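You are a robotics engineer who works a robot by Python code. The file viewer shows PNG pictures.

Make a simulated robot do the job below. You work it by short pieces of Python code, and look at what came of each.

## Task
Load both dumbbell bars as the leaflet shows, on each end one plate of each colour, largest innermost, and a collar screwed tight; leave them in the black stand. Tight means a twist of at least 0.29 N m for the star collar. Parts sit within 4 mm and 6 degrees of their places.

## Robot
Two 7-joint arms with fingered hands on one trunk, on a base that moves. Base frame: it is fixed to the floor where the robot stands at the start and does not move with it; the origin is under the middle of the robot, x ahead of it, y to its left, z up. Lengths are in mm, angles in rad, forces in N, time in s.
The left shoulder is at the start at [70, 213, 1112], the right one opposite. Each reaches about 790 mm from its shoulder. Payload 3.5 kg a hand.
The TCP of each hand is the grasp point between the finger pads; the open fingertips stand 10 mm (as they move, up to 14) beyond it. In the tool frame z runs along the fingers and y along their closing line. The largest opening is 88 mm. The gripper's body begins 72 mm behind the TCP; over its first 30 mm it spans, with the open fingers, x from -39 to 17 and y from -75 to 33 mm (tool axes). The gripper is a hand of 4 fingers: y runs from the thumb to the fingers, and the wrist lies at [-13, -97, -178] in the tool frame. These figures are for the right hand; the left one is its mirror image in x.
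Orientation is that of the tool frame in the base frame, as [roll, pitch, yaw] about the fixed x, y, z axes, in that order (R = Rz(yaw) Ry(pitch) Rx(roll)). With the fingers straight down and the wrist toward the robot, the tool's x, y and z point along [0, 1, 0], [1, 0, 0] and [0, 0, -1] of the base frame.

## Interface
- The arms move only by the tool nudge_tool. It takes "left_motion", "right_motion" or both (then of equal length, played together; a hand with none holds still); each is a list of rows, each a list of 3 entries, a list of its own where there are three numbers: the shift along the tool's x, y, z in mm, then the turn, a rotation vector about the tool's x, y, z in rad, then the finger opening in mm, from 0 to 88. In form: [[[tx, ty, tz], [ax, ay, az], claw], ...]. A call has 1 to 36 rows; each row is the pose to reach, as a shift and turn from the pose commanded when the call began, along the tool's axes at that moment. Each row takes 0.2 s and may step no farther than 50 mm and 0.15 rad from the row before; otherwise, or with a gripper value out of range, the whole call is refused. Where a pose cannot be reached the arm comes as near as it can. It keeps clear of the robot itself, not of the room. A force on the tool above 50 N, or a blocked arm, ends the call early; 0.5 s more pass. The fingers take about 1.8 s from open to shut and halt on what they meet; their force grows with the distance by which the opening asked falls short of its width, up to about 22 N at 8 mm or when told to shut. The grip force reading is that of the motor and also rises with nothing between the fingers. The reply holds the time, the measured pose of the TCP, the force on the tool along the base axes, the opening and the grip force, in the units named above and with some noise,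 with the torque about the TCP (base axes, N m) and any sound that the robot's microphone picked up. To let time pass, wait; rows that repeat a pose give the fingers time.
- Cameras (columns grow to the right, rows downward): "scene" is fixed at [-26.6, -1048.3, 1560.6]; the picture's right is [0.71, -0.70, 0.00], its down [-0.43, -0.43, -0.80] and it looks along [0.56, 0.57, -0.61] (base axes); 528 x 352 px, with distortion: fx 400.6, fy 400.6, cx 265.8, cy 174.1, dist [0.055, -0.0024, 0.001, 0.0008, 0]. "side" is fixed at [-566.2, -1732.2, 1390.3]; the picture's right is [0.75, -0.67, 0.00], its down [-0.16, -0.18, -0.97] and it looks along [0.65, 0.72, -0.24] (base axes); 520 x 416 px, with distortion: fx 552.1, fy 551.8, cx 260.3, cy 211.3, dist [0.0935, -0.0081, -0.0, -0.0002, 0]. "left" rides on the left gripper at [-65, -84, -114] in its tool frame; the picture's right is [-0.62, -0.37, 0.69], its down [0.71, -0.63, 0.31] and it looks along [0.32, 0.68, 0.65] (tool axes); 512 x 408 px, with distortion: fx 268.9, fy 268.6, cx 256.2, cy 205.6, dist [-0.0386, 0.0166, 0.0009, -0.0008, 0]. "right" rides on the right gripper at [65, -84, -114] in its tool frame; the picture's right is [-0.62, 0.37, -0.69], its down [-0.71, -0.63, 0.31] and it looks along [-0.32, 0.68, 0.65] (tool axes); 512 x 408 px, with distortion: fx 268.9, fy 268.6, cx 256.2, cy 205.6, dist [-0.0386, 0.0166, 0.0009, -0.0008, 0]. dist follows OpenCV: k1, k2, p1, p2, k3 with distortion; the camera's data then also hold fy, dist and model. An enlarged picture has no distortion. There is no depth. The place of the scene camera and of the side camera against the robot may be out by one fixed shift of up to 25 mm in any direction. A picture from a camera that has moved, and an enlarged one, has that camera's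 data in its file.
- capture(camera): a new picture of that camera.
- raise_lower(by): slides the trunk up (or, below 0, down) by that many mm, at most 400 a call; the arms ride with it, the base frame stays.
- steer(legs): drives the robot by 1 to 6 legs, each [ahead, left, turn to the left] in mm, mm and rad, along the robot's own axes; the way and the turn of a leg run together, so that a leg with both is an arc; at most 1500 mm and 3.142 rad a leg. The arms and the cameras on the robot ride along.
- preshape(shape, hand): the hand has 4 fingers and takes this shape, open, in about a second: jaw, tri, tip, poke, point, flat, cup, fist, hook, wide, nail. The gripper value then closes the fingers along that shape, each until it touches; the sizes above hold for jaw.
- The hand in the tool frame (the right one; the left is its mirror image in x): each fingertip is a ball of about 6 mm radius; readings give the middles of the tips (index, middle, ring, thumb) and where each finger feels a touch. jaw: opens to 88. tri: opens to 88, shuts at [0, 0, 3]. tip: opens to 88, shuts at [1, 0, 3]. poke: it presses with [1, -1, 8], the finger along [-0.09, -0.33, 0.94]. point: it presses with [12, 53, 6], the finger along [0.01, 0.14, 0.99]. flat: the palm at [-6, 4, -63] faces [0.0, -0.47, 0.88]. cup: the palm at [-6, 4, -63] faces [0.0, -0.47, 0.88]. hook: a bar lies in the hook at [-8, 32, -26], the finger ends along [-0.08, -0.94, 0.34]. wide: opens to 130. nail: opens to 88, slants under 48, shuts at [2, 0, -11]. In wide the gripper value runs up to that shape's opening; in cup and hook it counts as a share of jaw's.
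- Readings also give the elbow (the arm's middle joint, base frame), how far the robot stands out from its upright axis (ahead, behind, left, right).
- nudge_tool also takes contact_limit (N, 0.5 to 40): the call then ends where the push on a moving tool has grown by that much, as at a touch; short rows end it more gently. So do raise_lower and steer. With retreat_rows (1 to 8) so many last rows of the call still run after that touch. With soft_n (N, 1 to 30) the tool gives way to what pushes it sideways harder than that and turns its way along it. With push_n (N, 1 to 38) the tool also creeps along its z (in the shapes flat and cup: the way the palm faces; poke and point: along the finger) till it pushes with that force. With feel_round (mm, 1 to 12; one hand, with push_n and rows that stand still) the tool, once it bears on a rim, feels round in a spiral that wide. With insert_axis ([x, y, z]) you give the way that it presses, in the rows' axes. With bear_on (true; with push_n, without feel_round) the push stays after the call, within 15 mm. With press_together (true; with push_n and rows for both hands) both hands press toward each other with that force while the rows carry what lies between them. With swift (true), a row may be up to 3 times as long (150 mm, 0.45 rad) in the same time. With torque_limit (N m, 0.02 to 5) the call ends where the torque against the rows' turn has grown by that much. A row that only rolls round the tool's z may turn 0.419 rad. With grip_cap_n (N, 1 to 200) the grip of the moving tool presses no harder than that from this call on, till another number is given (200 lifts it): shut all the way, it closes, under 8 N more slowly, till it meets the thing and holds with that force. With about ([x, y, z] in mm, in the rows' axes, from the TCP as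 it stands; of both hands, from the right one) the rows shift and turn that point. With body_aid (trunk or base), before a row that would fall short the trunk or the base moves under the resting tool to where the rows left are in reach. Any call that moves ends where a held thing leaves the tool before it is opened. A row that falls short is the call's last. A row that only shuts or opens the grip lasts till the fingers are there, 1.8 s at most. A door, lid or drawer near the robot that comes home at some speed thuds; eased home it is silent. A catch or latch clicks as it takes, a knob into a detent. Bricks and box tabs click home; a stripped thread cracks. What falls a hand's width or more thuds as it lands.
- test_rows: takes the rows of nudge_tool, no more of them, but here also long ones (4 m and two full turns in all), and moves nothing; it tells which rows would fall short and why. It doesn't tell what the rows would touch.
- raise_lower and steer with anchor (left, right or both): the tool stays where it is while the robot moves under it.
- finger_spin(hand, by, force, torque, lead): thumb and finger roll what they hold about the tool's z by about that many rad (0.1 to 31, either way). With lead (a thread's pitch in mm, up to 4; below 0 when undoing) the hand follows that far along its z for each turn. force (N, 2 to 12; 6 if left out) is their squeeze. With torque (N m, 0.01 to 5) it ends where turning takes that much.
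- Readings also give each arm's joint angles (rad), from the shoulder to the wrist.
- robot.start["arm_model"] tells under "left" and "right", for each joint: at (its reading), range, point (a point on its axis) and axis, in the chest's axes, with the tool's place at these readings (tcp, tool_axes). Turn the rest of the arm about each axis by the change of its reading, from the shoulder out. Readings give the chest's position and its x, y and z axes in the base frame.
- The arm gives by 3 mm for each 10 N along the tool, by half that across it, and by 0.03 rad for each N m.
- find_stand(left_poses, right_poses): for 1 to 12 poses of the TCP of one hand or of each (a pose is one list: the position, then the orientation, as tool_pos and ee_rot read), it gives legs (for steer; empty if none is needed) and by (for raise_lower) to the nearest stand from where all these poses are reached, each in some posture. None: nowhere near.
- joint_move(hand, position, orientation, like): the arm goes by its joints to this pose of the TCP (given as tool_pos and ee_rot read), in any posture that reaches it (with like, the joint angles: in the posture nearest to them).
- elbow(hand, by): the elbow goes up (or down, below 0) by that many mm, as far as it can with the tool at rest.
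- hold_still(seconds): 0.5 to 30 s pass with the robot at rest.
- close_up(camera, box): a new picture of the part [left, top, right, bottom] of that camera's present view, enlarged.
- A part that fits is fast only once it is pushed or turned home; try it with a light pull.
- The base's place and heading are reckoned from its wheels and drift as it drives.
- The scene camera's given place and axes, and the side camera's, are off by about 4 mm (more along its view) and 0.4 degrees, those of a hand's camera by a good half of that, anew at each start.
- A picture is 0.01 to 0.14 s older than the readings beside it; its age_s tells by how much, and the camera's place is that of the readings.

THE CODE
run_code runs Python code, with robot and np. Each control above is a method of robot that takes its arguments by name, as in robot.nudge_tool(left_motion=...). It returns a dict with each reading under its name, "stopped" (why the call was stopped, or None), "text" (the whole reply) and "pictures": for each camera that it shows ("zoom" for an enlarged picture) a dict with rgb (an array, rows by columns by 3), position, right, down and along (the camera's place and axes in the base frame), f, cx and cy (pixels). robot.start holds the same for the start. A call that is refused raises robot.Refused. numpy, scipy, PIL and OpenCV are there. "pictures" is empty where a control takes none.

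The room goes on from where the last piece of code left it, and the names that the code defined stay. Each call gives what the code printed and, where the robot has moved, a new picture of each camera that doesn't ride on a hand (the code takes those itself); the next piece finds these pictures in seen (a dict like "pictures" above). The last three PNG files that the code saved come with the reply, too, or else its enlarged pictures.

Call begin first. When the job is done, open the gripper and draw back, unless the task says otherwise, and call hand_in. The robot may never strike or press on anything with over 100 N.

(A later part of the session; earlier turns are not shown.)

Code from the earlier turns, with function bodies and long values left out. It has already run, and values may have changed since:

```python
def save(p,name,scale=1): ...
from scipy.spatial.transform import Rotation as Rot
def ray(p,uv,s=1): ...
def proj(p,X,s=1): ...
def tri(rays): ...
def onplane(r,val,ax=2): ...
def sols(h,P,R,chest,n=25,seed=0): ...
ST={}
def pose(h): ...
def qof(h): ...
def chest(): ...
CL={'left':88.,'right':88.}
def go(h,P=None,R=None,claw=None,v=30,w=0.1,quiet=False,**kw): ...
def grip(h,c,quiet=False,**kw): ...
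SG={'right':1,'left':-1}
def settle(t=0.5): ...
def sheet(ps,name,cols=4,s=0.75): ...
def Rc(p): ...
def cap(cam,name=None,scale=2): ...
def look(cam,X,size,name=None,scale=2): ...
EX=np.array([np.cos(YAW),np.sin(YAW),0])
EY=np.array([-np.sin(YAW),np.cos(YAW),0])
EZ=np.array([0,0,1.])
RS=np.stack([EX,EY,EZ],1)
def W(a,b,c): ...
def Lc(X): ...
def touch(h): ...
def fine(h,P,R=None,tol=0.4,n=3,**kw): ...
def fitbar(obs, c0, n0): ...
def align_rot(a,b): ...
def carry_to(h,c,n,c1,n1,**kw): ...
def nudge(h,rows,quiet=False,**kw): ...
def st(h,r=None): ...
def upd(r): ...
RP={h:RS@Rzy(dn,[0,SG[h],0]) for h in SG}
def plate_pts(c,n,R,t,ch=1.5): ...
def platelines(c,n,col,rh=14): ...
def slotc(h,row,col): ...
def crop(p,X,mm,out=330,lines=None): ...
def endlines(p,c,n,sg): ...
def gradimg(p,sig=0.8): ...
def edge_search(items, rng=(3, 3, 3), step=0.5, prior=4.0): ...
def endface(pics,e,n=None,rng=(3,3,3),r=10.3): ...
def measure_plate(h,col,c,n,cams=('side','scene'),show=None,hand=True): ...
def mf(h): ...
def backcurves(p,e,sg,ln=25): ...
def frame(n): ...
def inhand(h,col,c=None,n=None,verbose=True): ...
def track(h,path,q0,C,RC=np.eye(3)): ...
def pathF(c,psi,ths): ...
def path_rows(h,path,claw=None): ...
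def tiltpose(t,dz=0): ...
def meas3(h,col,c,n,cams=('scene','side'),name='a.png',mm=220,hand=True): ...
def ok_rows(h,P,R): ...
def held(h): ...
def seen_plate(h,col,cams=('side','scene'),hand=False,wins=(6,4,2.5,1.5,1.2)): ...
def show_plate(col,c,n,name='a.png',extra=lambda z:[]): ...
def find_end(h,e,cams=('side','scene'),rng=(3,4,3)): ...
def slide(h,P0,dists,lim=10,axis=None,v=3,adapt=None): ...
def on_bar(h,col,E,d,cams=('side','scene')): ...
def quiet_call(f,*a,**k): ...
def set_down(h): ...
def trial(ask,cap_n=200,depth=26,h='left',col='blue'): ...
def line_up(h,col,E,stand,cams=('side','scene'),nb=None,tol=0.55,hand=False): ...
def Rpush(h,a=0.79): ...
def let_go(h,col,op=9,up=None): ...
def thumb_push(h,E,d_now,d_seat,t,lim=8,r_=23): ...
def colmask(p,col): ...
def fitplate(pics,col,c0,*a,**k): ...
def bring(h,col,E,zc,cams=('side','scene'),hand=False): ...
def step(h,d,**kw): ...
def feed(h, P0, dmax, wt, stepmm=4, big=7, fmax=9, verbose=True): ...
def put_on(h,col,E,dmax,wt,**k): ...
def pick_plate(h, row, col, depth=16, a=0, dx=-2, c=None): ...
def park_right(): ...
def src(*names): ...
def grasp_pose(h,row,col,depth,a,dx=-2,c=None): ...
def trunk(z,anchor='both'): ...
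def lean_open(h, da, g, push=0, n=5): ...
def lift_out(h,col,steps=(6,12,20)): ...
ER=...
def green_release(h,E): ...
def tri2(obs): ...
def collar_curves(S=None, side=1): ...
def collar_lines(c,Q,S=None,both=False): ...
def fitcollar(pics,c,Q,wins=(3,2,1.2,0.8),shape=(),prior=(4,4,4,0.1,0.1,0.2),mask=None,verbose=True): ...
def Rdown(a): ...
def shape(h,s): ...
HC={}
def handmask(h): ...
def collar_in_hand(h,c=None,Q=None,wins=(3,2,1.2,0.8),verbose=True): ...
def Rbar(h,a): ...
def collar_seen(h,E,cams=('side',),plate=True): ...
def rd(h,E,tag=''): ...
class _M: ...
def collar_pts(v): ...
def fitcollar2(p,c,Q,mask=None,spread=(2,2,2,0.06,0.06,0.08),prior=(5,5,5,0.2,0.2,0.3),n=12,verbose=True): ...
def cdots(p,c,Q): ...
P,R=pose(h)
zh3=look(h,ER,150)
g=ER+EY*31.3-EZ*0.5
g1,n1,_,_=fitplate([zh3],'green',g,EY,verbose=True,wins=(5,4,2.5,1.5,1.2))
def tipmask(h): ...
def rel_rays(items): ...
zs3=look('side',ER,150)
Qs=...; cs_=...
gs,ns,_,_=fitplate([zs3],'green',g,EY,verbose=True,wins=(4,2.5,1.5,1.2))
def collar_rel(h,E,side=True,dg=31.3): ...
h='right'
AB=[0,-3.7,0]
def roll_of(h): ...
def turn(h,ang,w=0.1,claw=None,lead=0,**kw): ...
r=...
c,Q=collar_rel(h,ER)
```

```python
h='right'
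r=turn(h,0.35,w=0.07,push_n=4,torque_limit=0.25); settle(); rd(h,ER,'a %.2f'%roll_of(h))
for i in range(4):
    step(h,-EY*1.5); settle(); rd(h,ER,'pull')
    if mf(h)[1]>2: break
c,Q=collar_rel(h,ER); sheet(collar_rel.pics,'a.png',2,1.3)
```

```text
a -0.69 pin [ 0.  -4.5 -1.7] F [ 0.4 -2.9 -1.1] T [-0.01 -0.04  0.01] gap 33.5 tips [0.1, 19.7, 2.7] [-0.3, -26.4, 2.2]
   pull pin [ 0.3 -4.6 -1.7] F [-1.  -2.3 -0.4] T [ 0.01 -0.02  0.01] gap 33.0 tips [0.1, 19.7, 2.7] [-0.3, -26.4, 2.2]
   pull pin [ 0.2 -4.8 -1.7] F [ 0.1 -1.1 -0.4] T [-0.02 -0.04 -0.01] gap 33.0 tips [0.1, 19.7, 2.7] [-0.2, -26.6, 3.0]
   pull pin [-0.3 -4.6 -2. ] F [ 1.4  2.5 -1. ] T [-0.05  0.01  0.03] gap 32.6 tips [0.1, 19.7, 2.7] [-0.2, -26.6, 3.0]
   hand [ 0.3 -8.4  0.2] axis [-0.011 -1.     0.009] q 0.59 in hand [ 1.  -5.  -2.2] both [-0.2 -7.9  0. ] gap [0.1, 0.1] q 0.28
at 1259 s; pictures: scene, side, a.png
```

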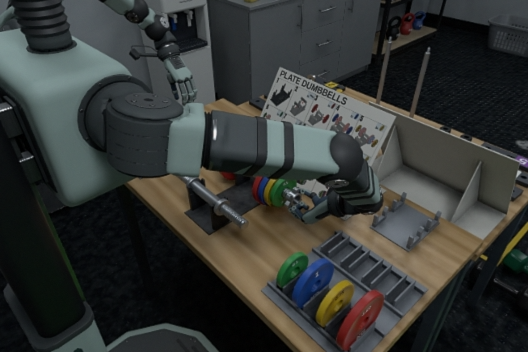

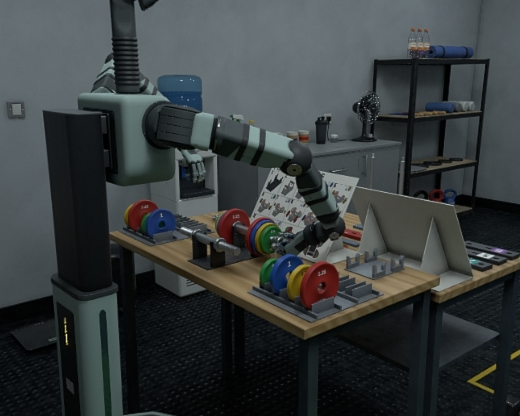

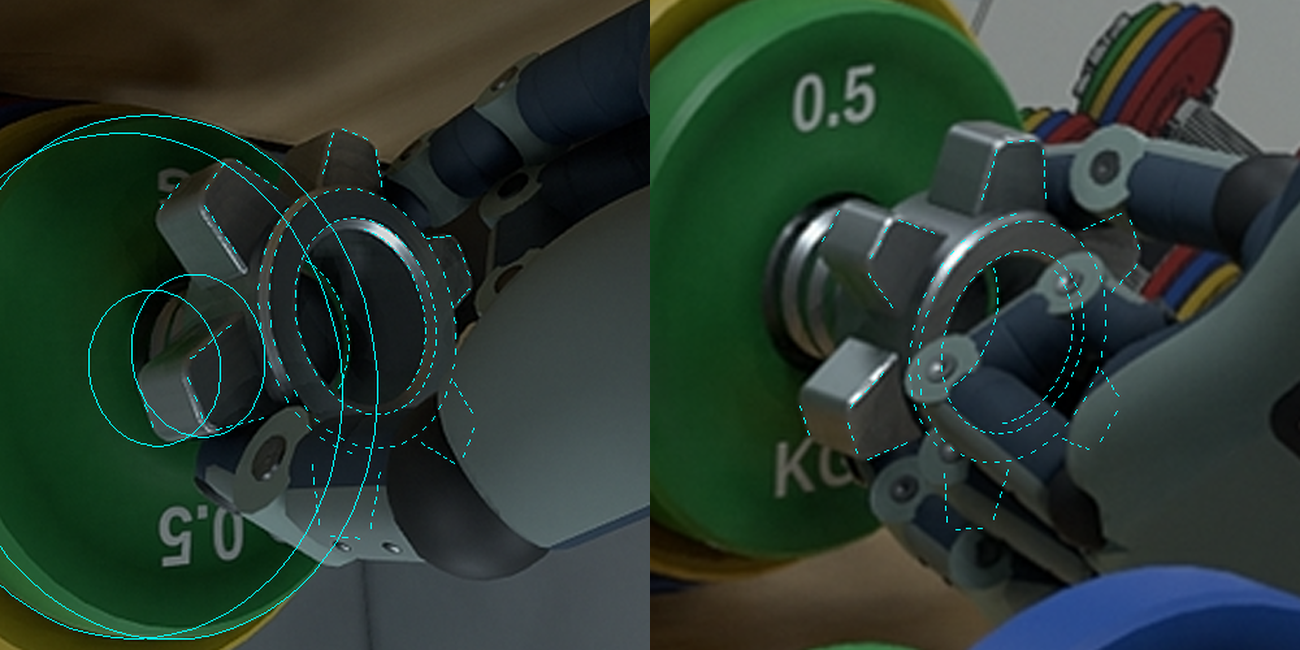

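```python
h='right'
SC={}
def screw_pose(h,E,a,d):
    R=Rbar(h,a); o=SC[h]['o']; return E+EX*o[0]+EZ*o[2]+EY*(SG[h]*(d-1.5)+o[1])-R@np.array([AB[0],AB[1],2.7]),R
def stroke(h,E,a0,da=np.pi/3,g=38,tl=0.15,lead=None,w=0.13):
    S=SC[h]; grip(h,70,quiet=True)
    P,R=screw_pose(h,E,a0,S['d']); r=go(h,P,R,w=0.16,quiet=True,contact_limit=None) if False else go(h,P,R,w=0.17,quiet=True)
    grip(h,g,quiet=True); settle(); F0=mf(h); t0=ST.get(h+'_touch')
    ld=da*S['p']/2/np.pi; r=turn(h,da,w=w,lead=ld,torque_limit=tl); settle(); a=roll_of(h); done=abs(a-a0); S['d']+=done*S['p']/2/np.pi; S['a']=a; S['n']+=done
    print('   stroke a %.2f d %.1f'%(a,S['d']),'F0',F0.round(1),'F',mf(h).round(1),'Ty %.2f'%(SG[h]*np.array(ST[h+'_wrist_torque'])@EY),'touch',[int(bool(t)) for t in (ST.get(h+'_touch') or [])],'tips x',ST[h+'_fingertips'][0][0],ST[h+'_fingertips'][3][0],str(r['stopped'])[:50])
    return r
def collar_now(h,E,side=True):
    P,R=pose(h); c=E+EY*SG[h]*SC[h]['d']; HC[h]=(R.T@(c-P)+0,HC[h][1]); c,Q=collar_rel(h,E,side); d=(c-E)@EY*SG[h]
    lob=np.degrees(np.arctan2(HC[h][1][1,0],HC[h][1][0,0]))%60; print('   d %.1f (reckoned %.1f) turned %.2f lobe off %.1f'%(d,SC[h]['d'],SC[h]['n'],(lob+30)%60-30)); return d
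SC[h]=dict(o=np.array([0,0.3,-1.6]),d=-7.9,p=6.3,n=1.49)
step(h,EY*1.0); settle()
r=stroke(h,ER,0.357,da=0.76); a0=SC[h]['a']+np.pi/3
for i in range(2):
    r=stroke(h,ER,a0)
    if r['stopped']: break
collar_now(h,ER); sheet(collar_rel.pics,'a.png',2,1.3)
```

```text
stroke a -0.40 d -7.1 F0 [ 1.4 -0.1  0.4] F [0.9 0.2 0. ] Ty -0.04 touch [1, 0, 0, 1] tips x -0.3 -0.5 None
r P [ 577.5 -518.9  872.6] loc [  80.8 -164.6  872.6] z [-0.009  1.     0.002] y [ 0.597  0.007 -0.802] F [-1.6  0.2  2.1] T [ 0.02  0.   -0.03] gap 40.2 g 0.1 STOP stopped in row 1 (right hand): the held thing left the tool; the commanded pose is now the
   stroke a 0.64 d -7.1 F0 [-2.4  0.1  2.2] F [-2.8  0.   2.1] Ty -0.02 touch [0, 0, 0, 1] tips x 0.0 0.5 stopped in row 1 (right hand): the held thing left
   hand [ 0.3 -8.   0.6] axis [-0.024 -1.    -0.018] q 0.56 in hand [ 1.5 -3.6  1.5] both [ 0.2 -7.2  0.2] gap [0.2, 0.2] q 0.46
   d -7.2 (reckoned -7.1) turned 2.25 lobe off -2.6
at 1275 s; pictures: scene, side, a.png
```

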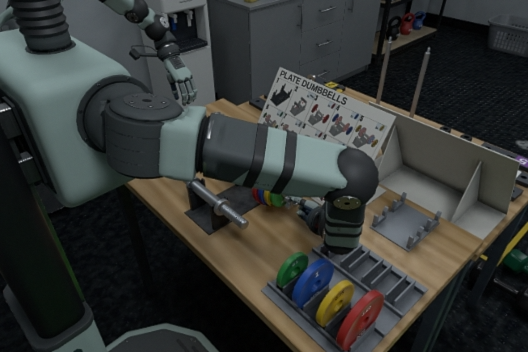

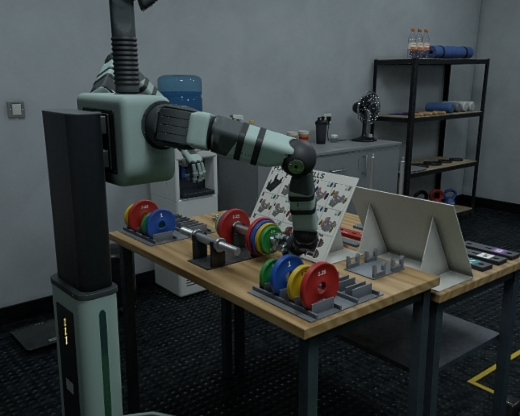

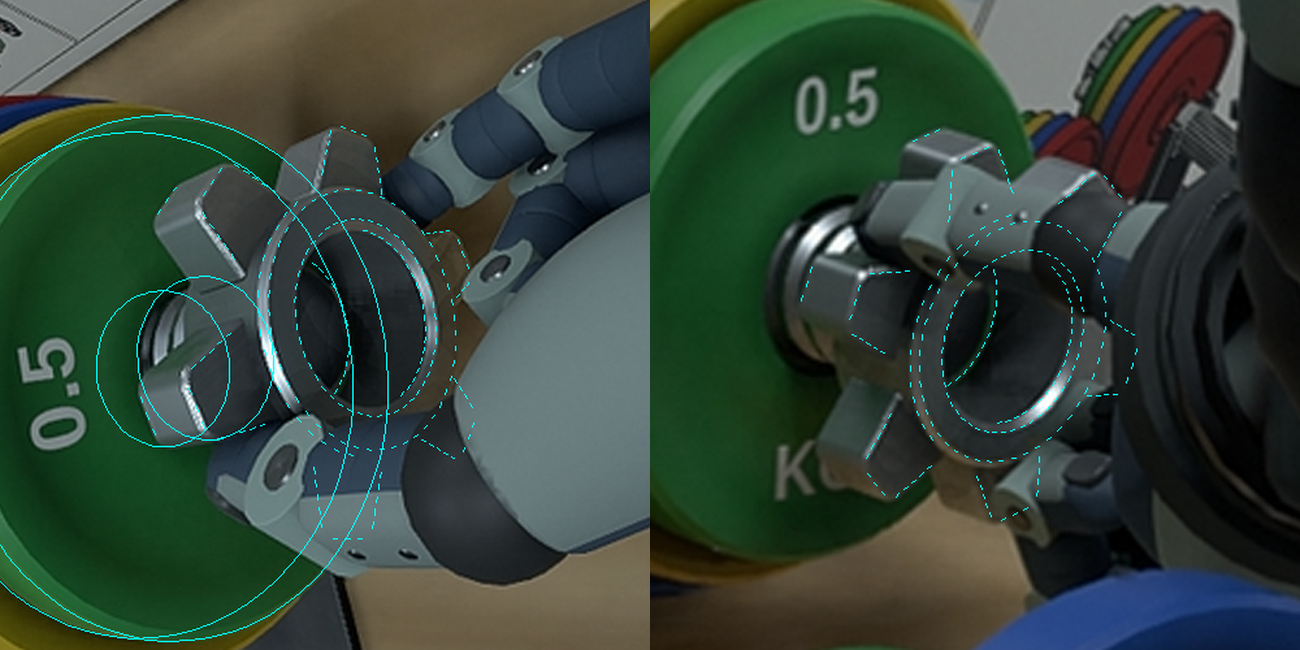

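```python
h='right'
def stroke(h,E,a0,da=np.pi/3,g=31,tl=0.15,w=0.13):
    S=SC[h]; grip(h,70,quiet=True)
    P,R=screw_pose(h,E,a0,S['d']); r=go(h,P,R,w=0.17,quiet=True)
    grip(h,g,quiet=True); settle(); F0=mf(h); g0=ST[h+'_grasp_force']; gap=ST[h+'_finger_gap']
    if gap>46 or np.linalg.norm(F0)>9: print('   bad grip',gap,F0.round(1)); return {'stopped':'bad grip'}
    ld=da*S['p']/2/np.pi; r=turn(h,da,w=w,lead=ld,torque_limit=tl); settle(); a=roll_of(h); done=abs(a-a0); S['d']+=done*S['p']/2/np.pi; S['a']=a; S['n']+=done
    print('   stroke a %.2f d %.1f g %.0f gap %.0f'%(a,S['d'],g0,gap),'F0',F0.round(1),'F',mf(h).round(1),'Ty %.2f'%(SG[h]*np.array(ST[h+'_wrist_torque'])@EY),'touch',[int(bool(t)) for t in (ST.get(h+'_touch') or [])],'tips x',ST[h+'_fingertips'][0][0],ST[h+'_fingertips'][3][0],str(r['stopped'])[:50])
    return r
AB=[0,-3.2,0]
for i in range(6):
    r=stroke(h,ER,0.66)
    if r['stopped']: break
collar_now(h,ER); sheet(collar_rel.pics,'a.png',2,1.3)
```

```text
stroke a -0.39 d -6.1 g 7 gap 33 F0 [-0.3  0.3  0.2] F [0.1 0.4 0.4] Ty -0.02 touch [1, 0, 0, 1] tips x -0.1 -0.9 None
   stroke a -0.39 d -5.0 g 5 gap 35 F0 [1.3 0.3 0. ] F [ 1.9  0.3 -0.1] Ty 0.01 touch [1, 0, 0, 1] tips x -0.3 1.4 None
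   stroke a -0.38 d -4.0 g 4 gap 37 F0 [0.3 0.7 1.2] F [0.2 0.1 0.2] Ty -0.03 touch [1, 0, 0, 1] tips x 0.1 -0.1 None
   stroke a -0.39 d -2.9 g 4 gap 36 F0 [0.6 0.6 0.4] F [ 1.6 -0.2  0.8] Ty -0.04 touch [1, 0, 0, 1] tips x 0.2 1.4 None
   stroke a -0.38 d -1.9 g 4 gap 36 F0 [0.8 0.2 0.4] F [ 1.2 -0.3  0.2] Ty -0.04 touch [1, 0, 0, 1] tips x -0.1 0.7 None
   stroke a -0.38 d -0.8 g 10 gap 36 F0 [-1.5  0.2  2.7] F [-2.3  0.6  4. ] Ty -0.02 touch [1, 0, 0, 1] tips x 1.1 -0.4 None
   hand [ 0.2 -1.6  0.1] axis [-0.017 -1.     0.009] q 0.51 in hand [ 2.2 -4.8  2.5] both [-0.1 -1.1 -0.1] gap [0.1, 0.1] q 0.30
   d -1.1 (reckoned -0.8) turned 8.53 lobe off -1.9
at 1327 s; pictures: scene, side, a.png
```

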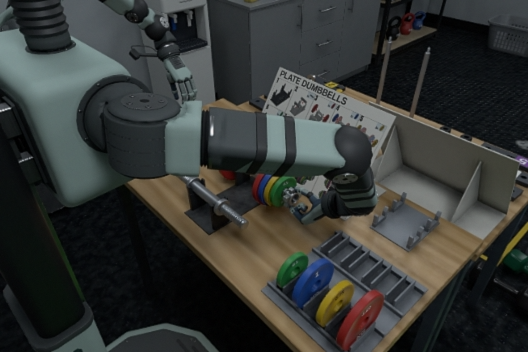

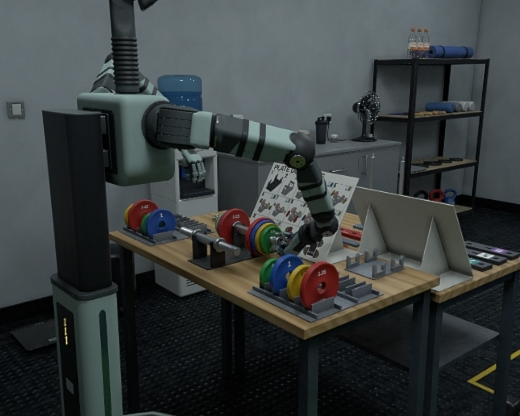

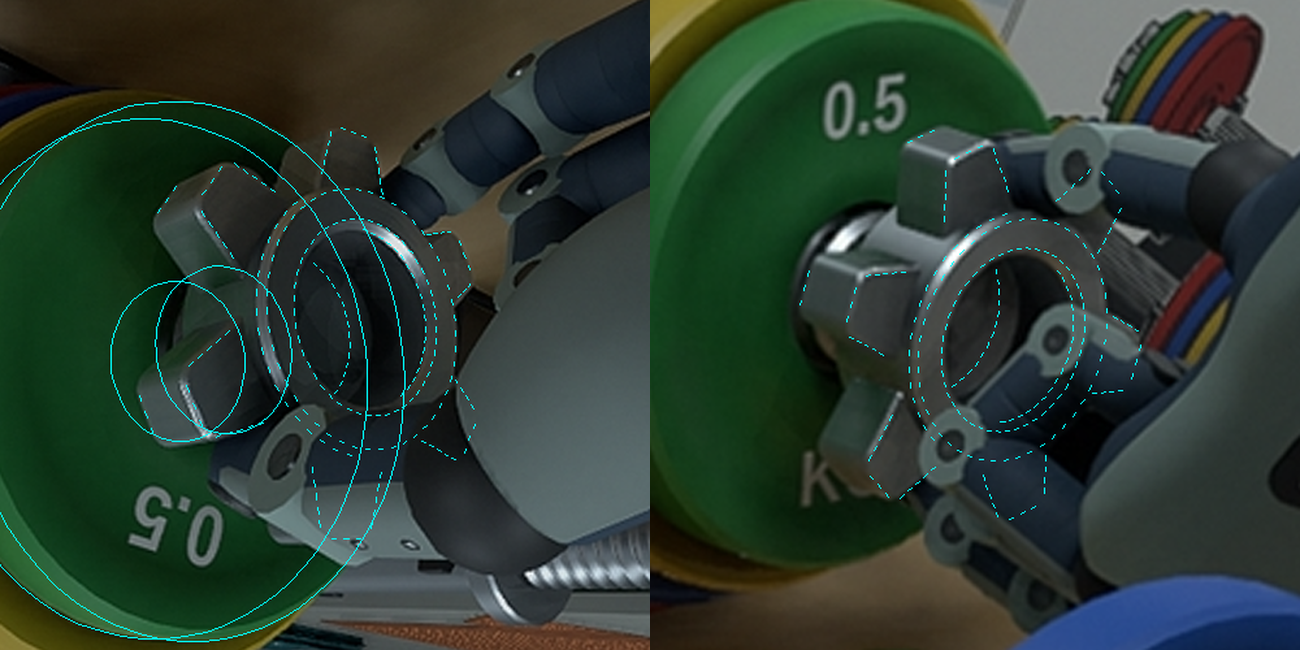

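```python
h='right'; SC[h].update(p=6.05,d=-1.1); SC[h]['o']=np.array([0.3,0.3,-1.2])
for i in range(12):
    r=stroke(h,ER,0.66)
    if r['stopped']: break
collar_now(h,ER); sheet(collar_rel.pics,'a.png',2,1.3)
```

```text
stroke a -0.39 d -0.1 g 4 gap 37 F0 [0.2 0.3 1.5] F [-1.3 -1.   1.2] Ty 0.00 touch [1, 0, 0, 1] tips x 0.1 0.5 None
   stroke a -0.39 d 0.9 g 10 gap 35 F0 [-1.  -0.4  2.8] F [0.4 0.2 3. ] Ty -0.05 touch [1, 0, 0, 1] tips x 0.3 0.1 None
   stroke a -0.39 d 1.9 g 10 gap 35 F0 [-2.4 -0.4  2.5] F [ 1.3 -1.1  2.5] Ty -0.04 touch [1, 0, 0, 1] tips x -1.1 0.0 None
   stroke a -0.38 d 2.9 g 6 gap 36 F0 [0.5 0.5 1.9] F [-1.4  0.6  2.6] Ty -0.05 touch [1, 0, 0, 1] tips x 0.3 -0.5 None
   stroke a -0.39 d 3.9 g 4 gap 35 F0 [0.7 0.2 0.8] F [1.5 0.6 0.6] Ty -0.04 touch [1, 0, 0, 1] tips x 0.0 0.6 None
   stroke a -0.39 d 4.9 g 4 gap 36 F0 [-0.1  0.4  0.2] F [-0.6  1.9  1.3] Ty -0.01 touch [1, 0, 0, 1] tips x 0.2 -0.1 None
   stroke a -0.39 d 6.0 g 5 gap 35 F0 [ 0.8 -0.3  0.2] F [ 0.2 -0.1  0.1] Ty -0.03 touch [1, 0, 0, 1] tips x -0.4 0.1 None
   stroke a -0.39 d 7.0 g 8 gap 34 F0 [ 0.4 -0.4  0.2] F [-1.3 -1.5  0.1] Ty -0.07 touch [1, 0, 0, 1] tips x -0.6 -0.7 None
   stroke a -0.39 d 8.0 g 4 gap 35 F0 [-0.8 -0.8  0.7] F [-1.7 -1.8  0.4] Ty -0.01 touch [1, 0, 0, 1] tips x 1.9 -1.6 None
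   stroke a -0.38 d 9.0 g 9 gap 35 F0 [0.4 0.2 0.1] F [-0.7  0.1  0.1] Ty -0.06 touch [1, 0, 0, 1] tips x 0.4 0.0 None
   stroke a -0.39 d 10.0 g 5 gap 36 F0 [0.3 0.8 0.5] F [1.8 1.4 0.6] Ty -0.06 touch [1, 0, 0, 1] tips x -0.5 0.2 None
   stroke a -0.39 d 11.0 g 4 gap 36 F0 [-1.4  0.4 -0. ] F [-0.6  0.6 -0.3] Ty -0.04 touch [1, 0, 0, 1] tips x 0.4 -1.0 None
   hand [-0.1 10.8 -0.3] axis [-0.009 -1.     0.008] q 0.49 in hand [ 2.1 -3.6  1.6] both [ 0.  10.8 -0.1] gap [0.1, 0.1] q 0.32
   d 10.8 (reckoned 11.0) turned 21.09 lobe off -0.8
at 1433 s; pictures: scene, side, a.png
```

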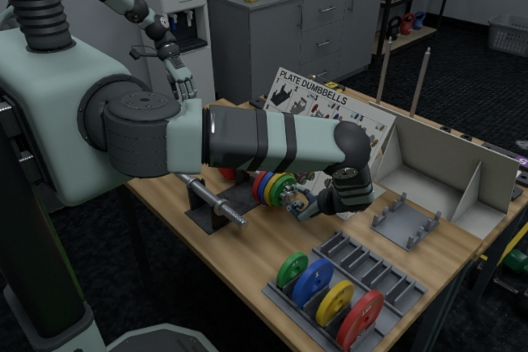

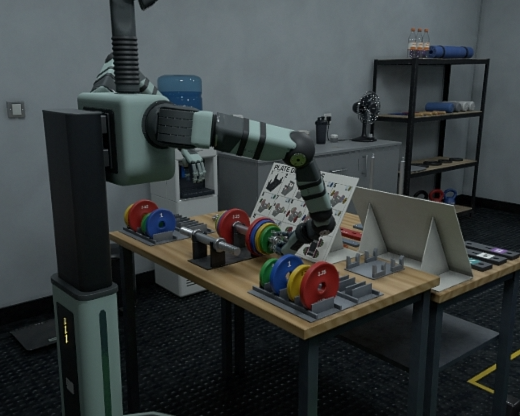

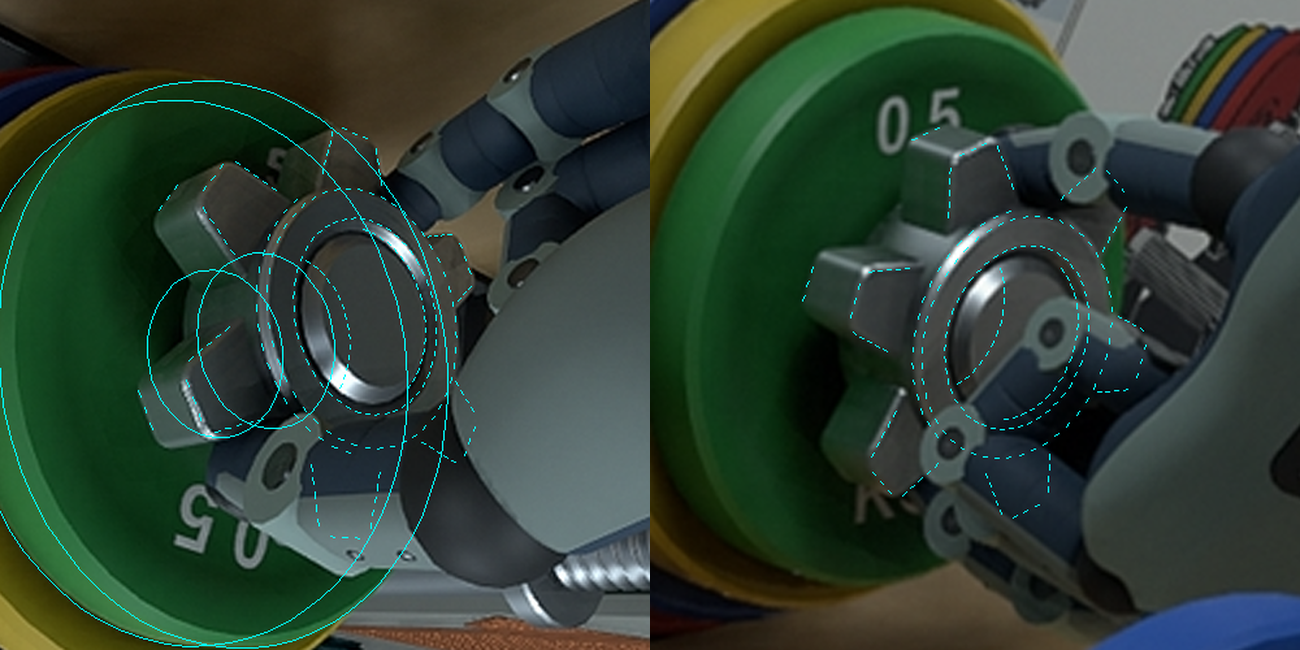

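```python
h='right'; SC[h].update(p=6.0,d=10.8)
for i in range(6):
    r=stroke(h,ER,0.66,w=0.07)
    if r['stopped']: print(r['stopped']); break
collar_now(h,ER); sheet(collar_rel.pics,'a.png',2,1.3)
```

```text
stroke a -0.38 d 11.8 g 10 gap 35 F0 [-2.6 -0.1  2.5] F [ 0.1 -0.1  3. ] Ty 0.00 touch [1, 0, 0, 1] tips x 0.7 0.4 None
   stroke a -0.39 d 12.8 g 10 gap 35 F0 [-1.6  0.1  2.6] F [1.6 0.4 0.7] Ty -0.02 touch [1, 0, 0, 1] tips x 0.0 1.1 None
   stroke a -0.38 d 13.8 g 7 gap 35 F0 [-0.7  0.4 -0.4] F [-1.9  0.1  0.1] Ty -0.02 touch [1, 0, 0, 1] tips x 0.3 -0.9 None
   stroke a -0.39 d 14.8 g 10 gap 36 F0 [ 0.5 -0.1  2.4] F [ 3.5 -1.1  2.9] Ty -0.04 touch [1, 0, 0, 1] tips x 0.2 1.4 None
r P [ 577.2 -498.2  872.4] loc [  79.5 -143.9  872.4] z [ 0.002  1.    -0.002] y [ 0.434 -0.003 -0.901] F [ 0.9 -0.3  1. ] T [-0.01 -0.17  0.01] gap 33.9 g 8.8 STOP stopped in row 4 (right hand): the torque grew by the amount asked; the commanded pose is 
   stroke a 0.45 d 15.0 g 7 gap 36 F0 [1.3 0.6 1.8] F [ 1.  -0.4  0.7] Ty -0.15 touch [1, 0, 0, 1] tips x 1.3 -1.3 stopped in row 4 (right hand): the torque grew by 
stopped in row 4 (right hand): the torque grew by the amount asked; the commanded pose is now the measured one
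   hand [ 0.2 13.5  0.8] axis [-0.013 -1.    -0.01 ] q 0.46 in hand [ 1.3 -3.6  3.5] both [ 0.2 13.3  1.6] gap [0.5, 0.5] q 0.37
   d 13.3 (reckoned 15.0) turned 25.48 lobe off -3.7
at 1482 s; pictures: scene, side, a.png
```

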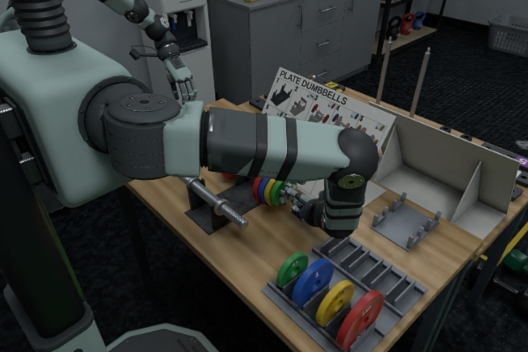

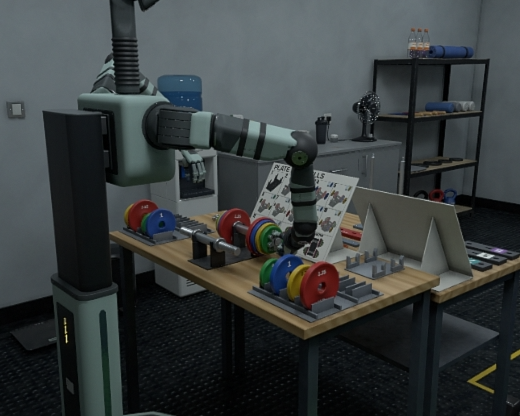

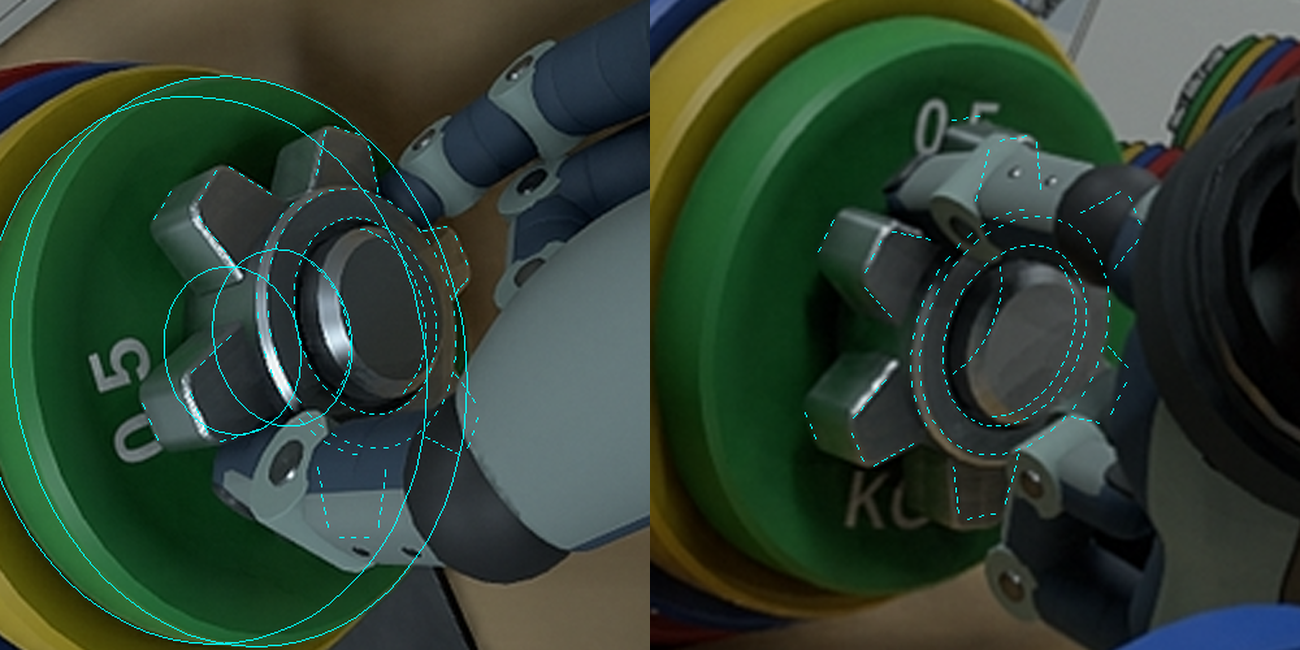

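```python
h='right'
def Ty(h,n=3):
    v=[]
    for i in range(n): settle(); v.append(SG[h]*np.array(ST[h+'_wrist_torque'])@EY)
    return -np.mean(v)
XL=W(79,65,877); ref=[crop(look('side',XL,200),W(79,-20,877),300,500)]
grip(h,0,quiet=True,grip_cap_n=18); settle(1.5); print('T %.2f'%Ty(h),ST[h+'_grasp_force'],mf(h).round(1))
def labels(): return crop(look('side',W(79,-30,877),220),W(79,-30,877),260,500)
ref=[labels()]
for i in range(6):
    r=turn(h,0.05,w=0.025); t=Ty(h); print('a %.3f T %.2f'%(roll_of(h),t),mf(h).round(1),ST[h+'_finger_gap'],ST[h+'_fingertips'][0],ST[h+'_fingertips'][3],r['stopped'])
    if t>0.45: break
ref.append(labels()); sheet(ref,'a.png',2,1.4)
```

```text
T -0.00 18.1 [-3.7 -0.2  1. ]
a 0.399 T 0.09 [ 1.2  1.3 -0.2] 31.3 [3.6, 20.0, 4.1] [2.6, -25.6, 2.4] None
a 0.350 T 0.04 [2.6 1.4 0.3] 29.4 [-0.4, 20.1, 3.6] [4.1, -26.3, 2.6] None
a 0.296 T 0.02 [ 1.5 -0.1  3.1] 28.7 [-0.5, 18.8, 3.1] [1.6, -26.6, 3.3] None
a 0.251 T 0.02 [ 2.  -0.3  2.9] 28.7 [0.6, 18.7, 3.2] [0.0, -27.2, 2.2] None
a 0.204 T 0.09 [ 2.9 -0.4  2.3] 28.7 [0.6, 18.7, 3.2] [0.5, -26.5, 2.7] None
a 0.153 T 0.13 [2.  1.6 0.2] 30.2 [0.1, 21.0, 3.1] [1.2, -27.1, 2.9] None
at 1499 s; pictures: scene, side, a.png
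```

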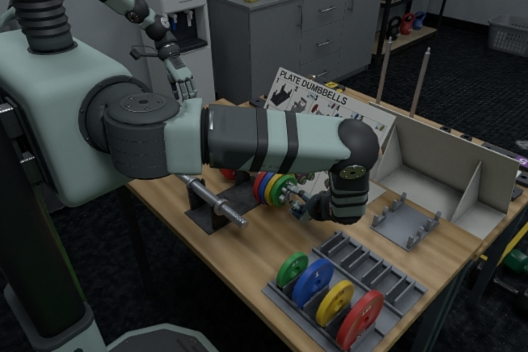

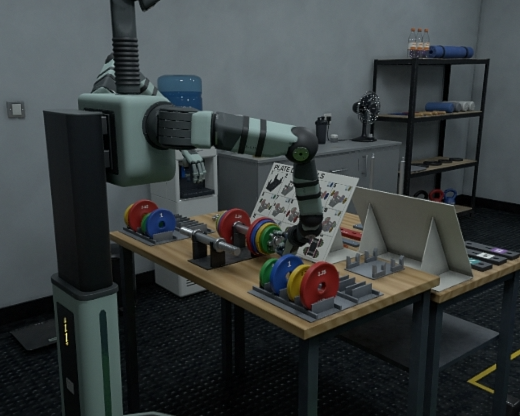

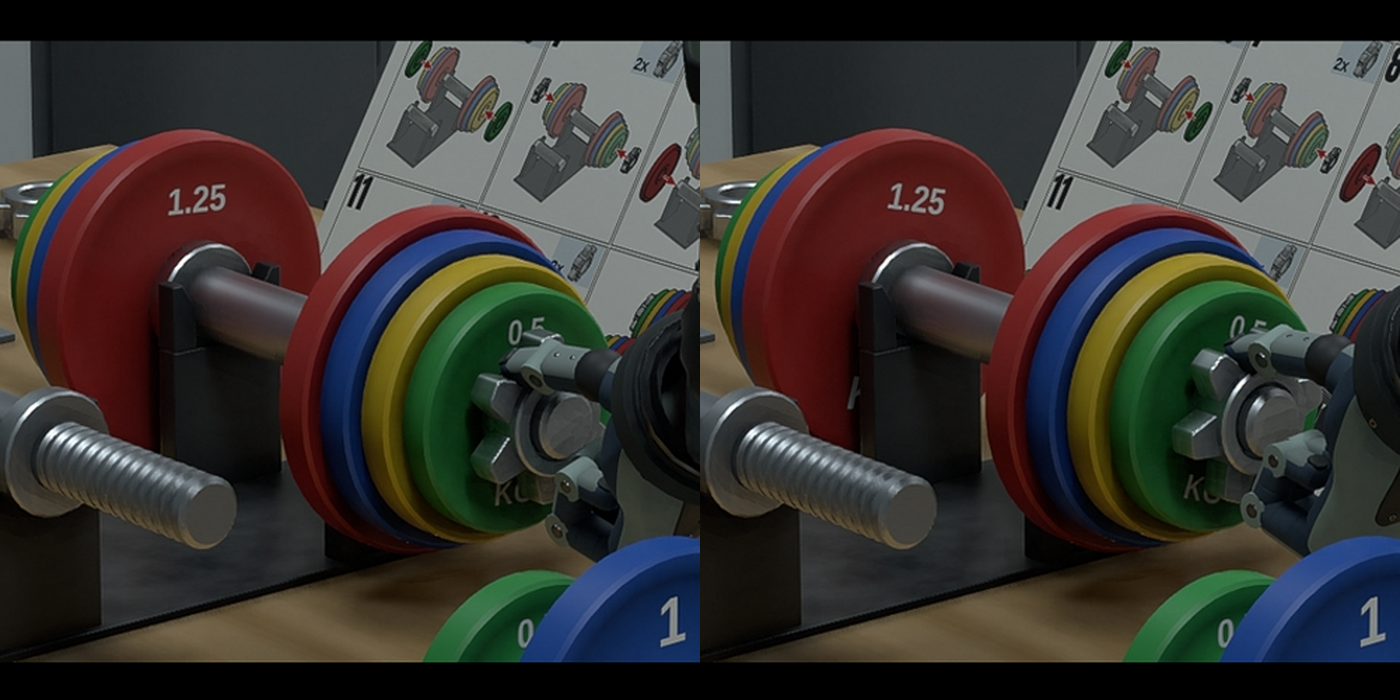

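```python
h='right'
grip(h,70,quiet=True,grip_cap_n=10); settle(1)
SC[h]['a']=roll_of(h)
go(h,pose(h)[0]-EY*45,v=8,quiet=True); go(h,W(70,-225,960),Rbar(h,0.4),v=15,quiet=True); settle()
E=find_end('right',ER,cams=('side',),rng=(3,0,3)); pe=find_end.pics
h='left'; shape(h,'tip')
go(h,W(190,300,1020),RP[h],claw=70,quiet=True); settle(); st(h); print(qof(h))
p=cap(h); save(p,'b.png',2); sheet(pe+[crop(look('side',ER,150),ER,150,400)],'a.png',2,1)
```

```text
end [  77.7 -154.2  876.8] score 0.34
l P [ 705.3  -59.5 1021.2] loc [ 187.3  300.2 1021.2] z [ 0.     0.004 -1.   ] y [-0.    -1.    -0.004] F [-0.3 -0.3 -0.2] T [-0.02 -0.01  0.01] gap 72.2 g 0.0 
[ 1.84   0.552  0.415  0.813 -0.173 -1.288 -1.794]
at 1511 s; pictures: scene, side, b.png, a.png
```

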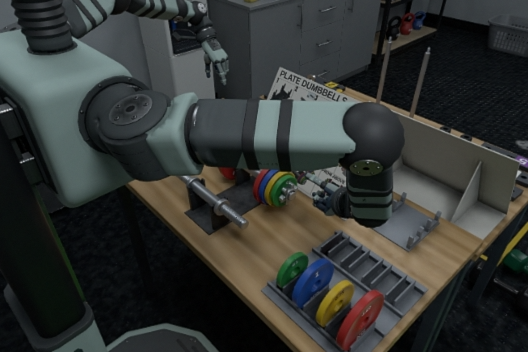

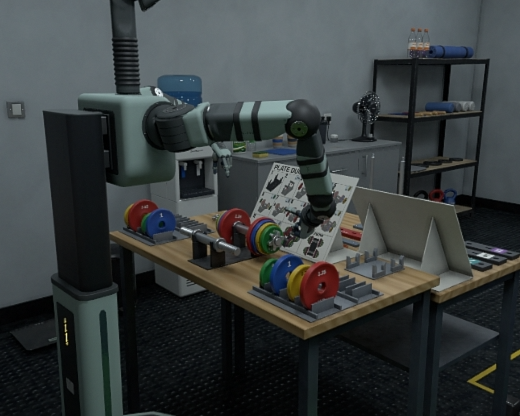

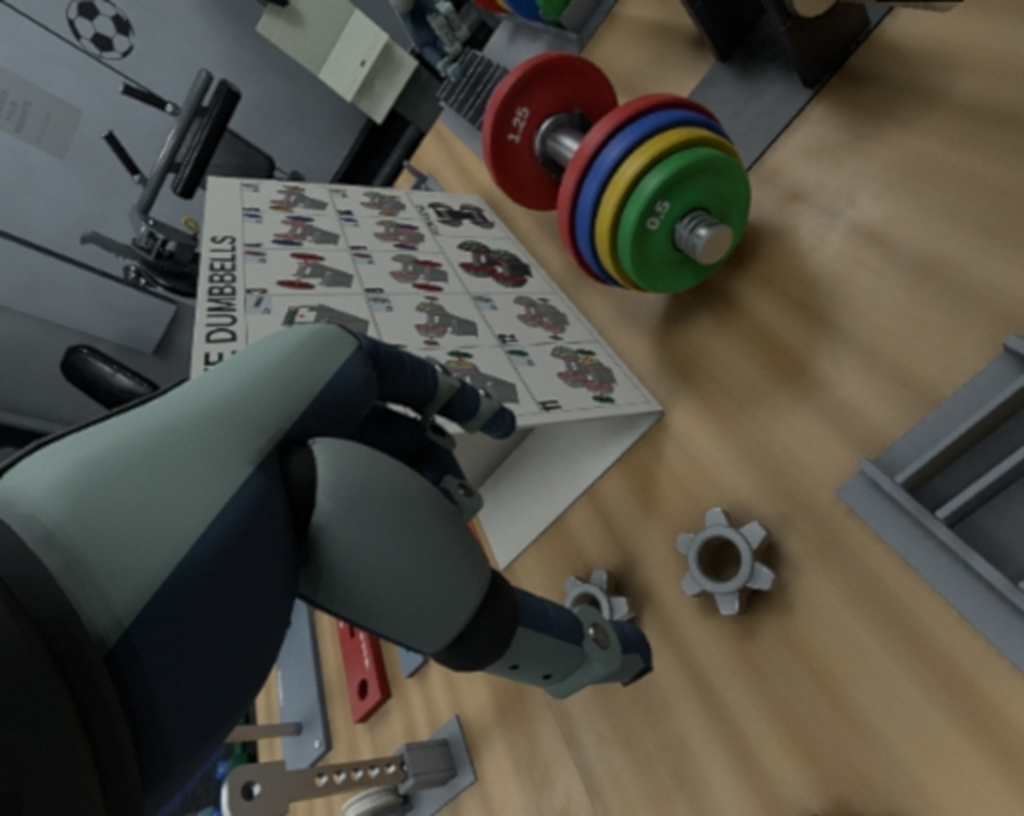

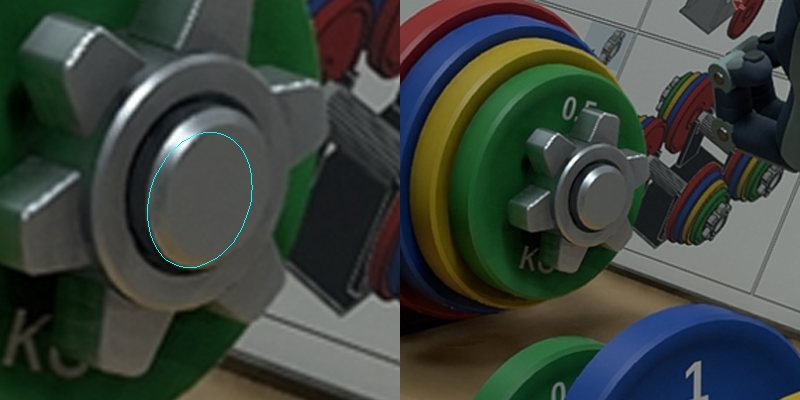

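```python
h='left'
def find_collar(p,X,top=819.5):
    best=None
    for ph in np.radians([0,15,30,45]):
        c=np.array([X[0],X[1],top-10]); Q=RS@Rot.from_rotvec([0,0,ph]).as_matrix()
        c,Q=fitcollar2(p,c,Q,mask=handmask(p['cam']) if p.get('cam') in SG else None,spread=(3,3,0.5,0.005,0.005,0.12),prior=(8,8,1,0.01,0.01,0.5),verbose=False)
        if best is None or fitcollar2.q>best[0]: best=(fitcollar2.q,c,Q)
    c,Q=fitcollar2(p,best[1],best[2],mask=handmask(p['cam']) if p.get('cam') in SG else None,spread=(1,1,0.5,0.005,0.005,0.04),prior=(8,8,1,0.01,0.01,0.5),verbose=False)
    ph=np.arctan2(*(RS.T@Q[:,0])[[1,0]])%(np.pi/3); print('   collar at',Lc(c).round(1),'lobe at %.1f deg, score %.2f'%(np.degrees(ph),fitcollar2.q)); find_collar.pic=crop(p,c,100,450,cdots(p,c,Q)); return c,ph
XA=onplane(ray(p,(718,557),2),819.5); print(Lc(XA))
cA,phA=find_collar(look(h,XA,110),XA); save(find_collar.pic,'a.png')
C=chest()[0]
for k in (-2,-1,0,1):
    ang=phA-np.pi/6+k*np.pi/3; R=Rdown(ang)
    print(np.degrees(ang).round(0),[(dz,[round(float(s[0]),2) for s in sols(h,cA+EZ*4,R,C-EZ*dz,n=8)[:1]]) for dz in (0,60,120)],ok_rows(h,cA+EZ*4,R))
```

```text
[210.437 268.16  819.5  ]
   collar at [211.1 269.1 809.5] lobe at 59.1 deg, score 0.63
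REACH left hand would fall short: row 6, 7, 8, 9, 10, 11, 12 (row 6: the arm is stretched; short by 7.0 mm and 0.0 rad; the last pose is in reach with the trunk moved by -150.0 mm; with body_aid the robot looks for a place from which the rows are in reach)

-91.0 [(0, []), (60, []), (120, [])] False
-31.0 [(0, [0.89]), (60, [0.95]), (120, [0.81])] True
29.0 [(0, [0.78]), (60, [0.61]), (120, [0.41])] True
89.0 [(0, [0.18]), (60, [0.19]), (120, [0.19])] True
at 1511 s; pictures: scene, side, a.png
```

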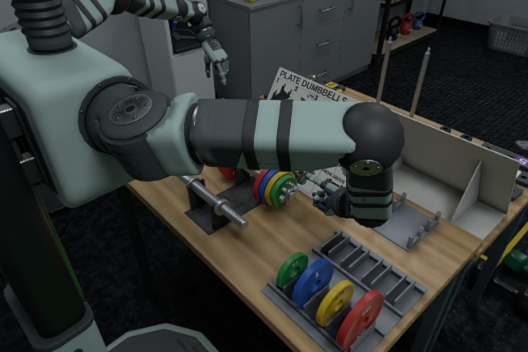

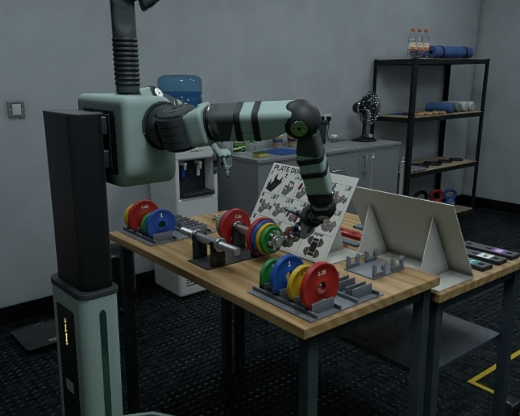

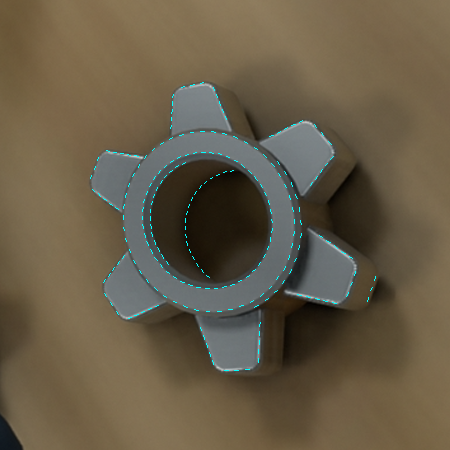

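```python
def pick_collar(h,c,ang,ztop=1000):
    R=Rdown(ang); pin=np.array([0,-1.5,4.0])
    go(h,[c[0],c[1],ztop],R,claw=66,quiet=True); settle()
    r=go(h,c+EZ*48,R,claw=66,v=15,contact_limit=5,quiet=True); settle()
    if r['stopped']: return False
    c,ph=find_collar(look(h,c,110),c); p0=find_collar.pic; a2=ph+np.pi/6; a2+=np.round((ang-a2)/(np.pi/3))*np.pi/3; R=Rdown(a2)
    G=c.copy(); G[2]=809.5; G=G-R@pin
    r=go(h,G,R,v=6,contact_limit=4,quiet=True); settle()
    if r['stopped']: return False
    quiet_call(fine,h,G,R,tol=0.8,n=2,contact_limit=4)
    grip(h,25,quiet=True,grip_cap_n=10); settle(2.0); print('  ',ST[h+'_finger_gap'],ST[h+'_grasp_force'],ST[h+'_fingertips'],ST.get(h+'_touch'),mf(h).round(1))
    if not (28<ST[h+'_finger_gap']<40 and ST[h+'_grasp_force']>6): return False
    go(h,pose(h)[0]+EZ*25,v=5,quiet=True); settle(1)
    HC[h]=(np.array([0,-2.5,3.5]),Rot.from_rotvec([0,0,np.radians(120)]).as_matrix()@np.diag([1,-1,-1.]))
    c,Q=collar_in_hand(h); sheet([p0,collar_in_hand.pic],'a.png',2,1); print('   F',mf(h).round(1)); return True
def collar_in_hand(h):
    P,R=pose(h); c,Q=P+R@HC[h][0],R@HC[h][1]; z=look(h,c,110)
    for i in range(2): c,Q=fitcollar2(z,c,Q,mask=handmask(h),verbose=False)
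    HC[h]=(R.T@(c-P),R.T@Q); collar_in_hand.pic=crop(z,c,100,450,cdots(z,c,Q))
    print('   collar in hand',HC[h][0].round(1),'axis',HC[h][1][:,2].round(3),'lobe',np.degrees(np.arctan2(HC[h][1][1,0],HC[h][1][0,0])).round(1),'q %.2f'%fitcollar2.q,'loc',Lc(c).round(1),(RS.T@Q[:,2]).round(3)); return c,Q
print(pick_collar('left',cA,np.radians(-31)))
```

```text
collar at [211.6 267.9 810.1] lobe at 59.2 deg, score 0.69
   36.3 4.4 [[0.1, 22.4, 3.4], [7.3, -2.3, -47.5], [21.1, -5.3, -54.5], [-0.4, -25.0, 2.4]] [[-0.1, 20.1, 3.0], None, None, [-0.7, -21.0, 2.8]] [-0.2  0.  -0. ]
False
at 1530 s; pictures: scene, side, 2032_zoom.png
```

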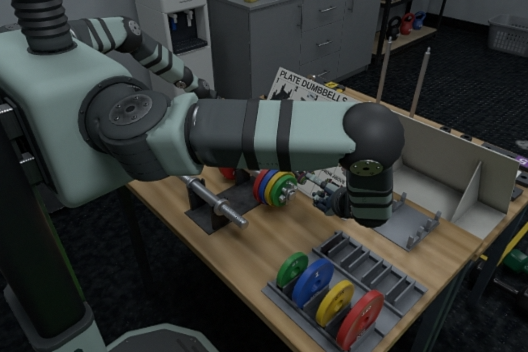

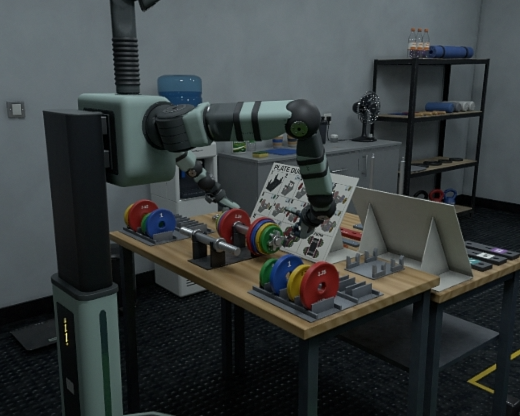

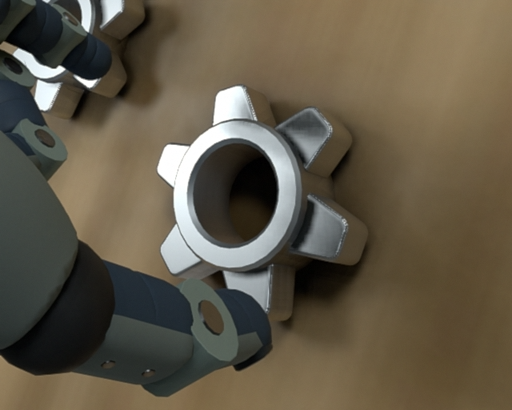

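```python
def squeeze(h,f=8,cap=10):
    grip(h,0,quiet=True,grip_cap_n=cap)
    for i in range(6):
        settle(0.8)
        if ST[h+'_grasp_force']>f: break
    print('  ',ST[h+'_finger_gap'],ST[h+'_grasp_force'],ST[h+'_fingertips'][0],ST[h+'_fingertips'][3],ST.get(h+'_touch'),mf(h).round(1))
    return 27<ST[h+'_finger_gap']<40 and ST[h+'_grasp_force']>f
def lift_collar(h):
    go(h,pose(h)[0]+EZ*25,v=5,quiet=True); settle(1)
    HC[h]=(np.array([0,-2.5,3.5]),Rot.from_rotvec([0,0,np.radians(120)]).as_matrix()@np.diag([1,-1,-1.]))
    c,Q=collar_in_hand(h); save(collar_in_hand.pic,'a.png'); print('   F',mf(h).round(1),ST[h+'_grasp_force']); return True
def pick_collar(h,c,ang,ztop=1000):
    R=Rdown(ang); pin=np.array([0,-1.5,4.0])
    go(h,[c[0],c[1],ztop],R,claw=66,quiet=True); settle()
    r=go(h,c+EZ*48,R,claw=66,v=15,contact_limit=5,quiet=True); settle()
    if r['stopped']: return False
    c,ph=find_collar(look(h,c,110),c); save(find_collar.pic,'b.png'); a2=ph+np.pi/6; a2+=np.round((ang-a2)/(np.pi/3))*np.pi/3; R=Rdown(a2)
    G=c.copy(); G[2]=809.5; G=G-R@pin
    r=go(h,G,R,v=6,contact_limit=4,quiet=True); settle()
    if r['stopped']: return False
    quiet_call(fine,h,G,R,tol=0.8,n=2,contact_limit=4)
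    return squeeze(h) and lift_collar(h)
h='left'
if squeeze(h): lift_collar(h)
```

```text
36.4 4.5 [0.1, 22.4, 3.4] [-0.4, -25.0, 2.4] [[-0.1, 20.7, 2.6], None, None, [-0.4, -20.7, 1.8]] [-0.3 -0.2 -0.2]
at 1536 s; pictures: scene, side
```

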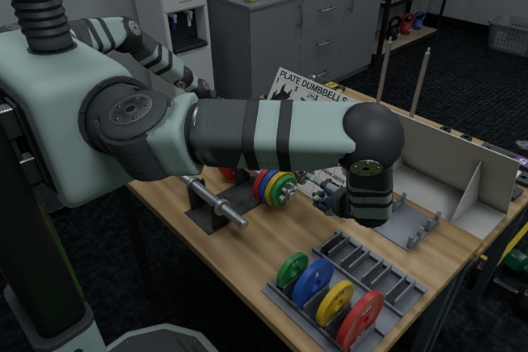

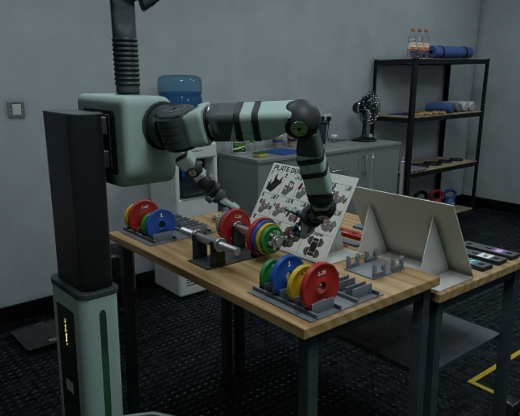

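```python
def squeeze(h,f=3.5,cap=10):
    grip(h,0,quiet=True,grip_cap_n=cap)
    for i in range(4):
        settle(0.8)
        if ST[h+'_grasp_force']>f: break
    print('  ',ST[h+'_finger_gap'],ST[h+'_grasp_force'],ST[h+'_fingertips'][0],ST[h+'_fingertips'][3],ST.get(h+'_touch'),mf(h).round(1))
    return 27<ST[h+'_finger_gap']<40 and ST[h+'_grasp_force']>f
lift_collar('left'); print(ST['left_fingertips'],ST['left_finger_gap'])
```

```text
collar in hand [-0.6 -2.7  5.3] axis [ 0.02  -0.004 -1.   ] lobe 119.4 q 0.54 loc [210.4 268.4 832.5] [0.005 0.015 1.   ]
   F [-0.   0.2 -1.8] 9.9
[[0.8, 23.1, 3.3], [7.6, -1.6, -49.2], [21.5, -3.6, -55.1], [-0.2, -24.0, 1.9]] 34.0
at 1538 s; pictures: scene, side, a.png
```

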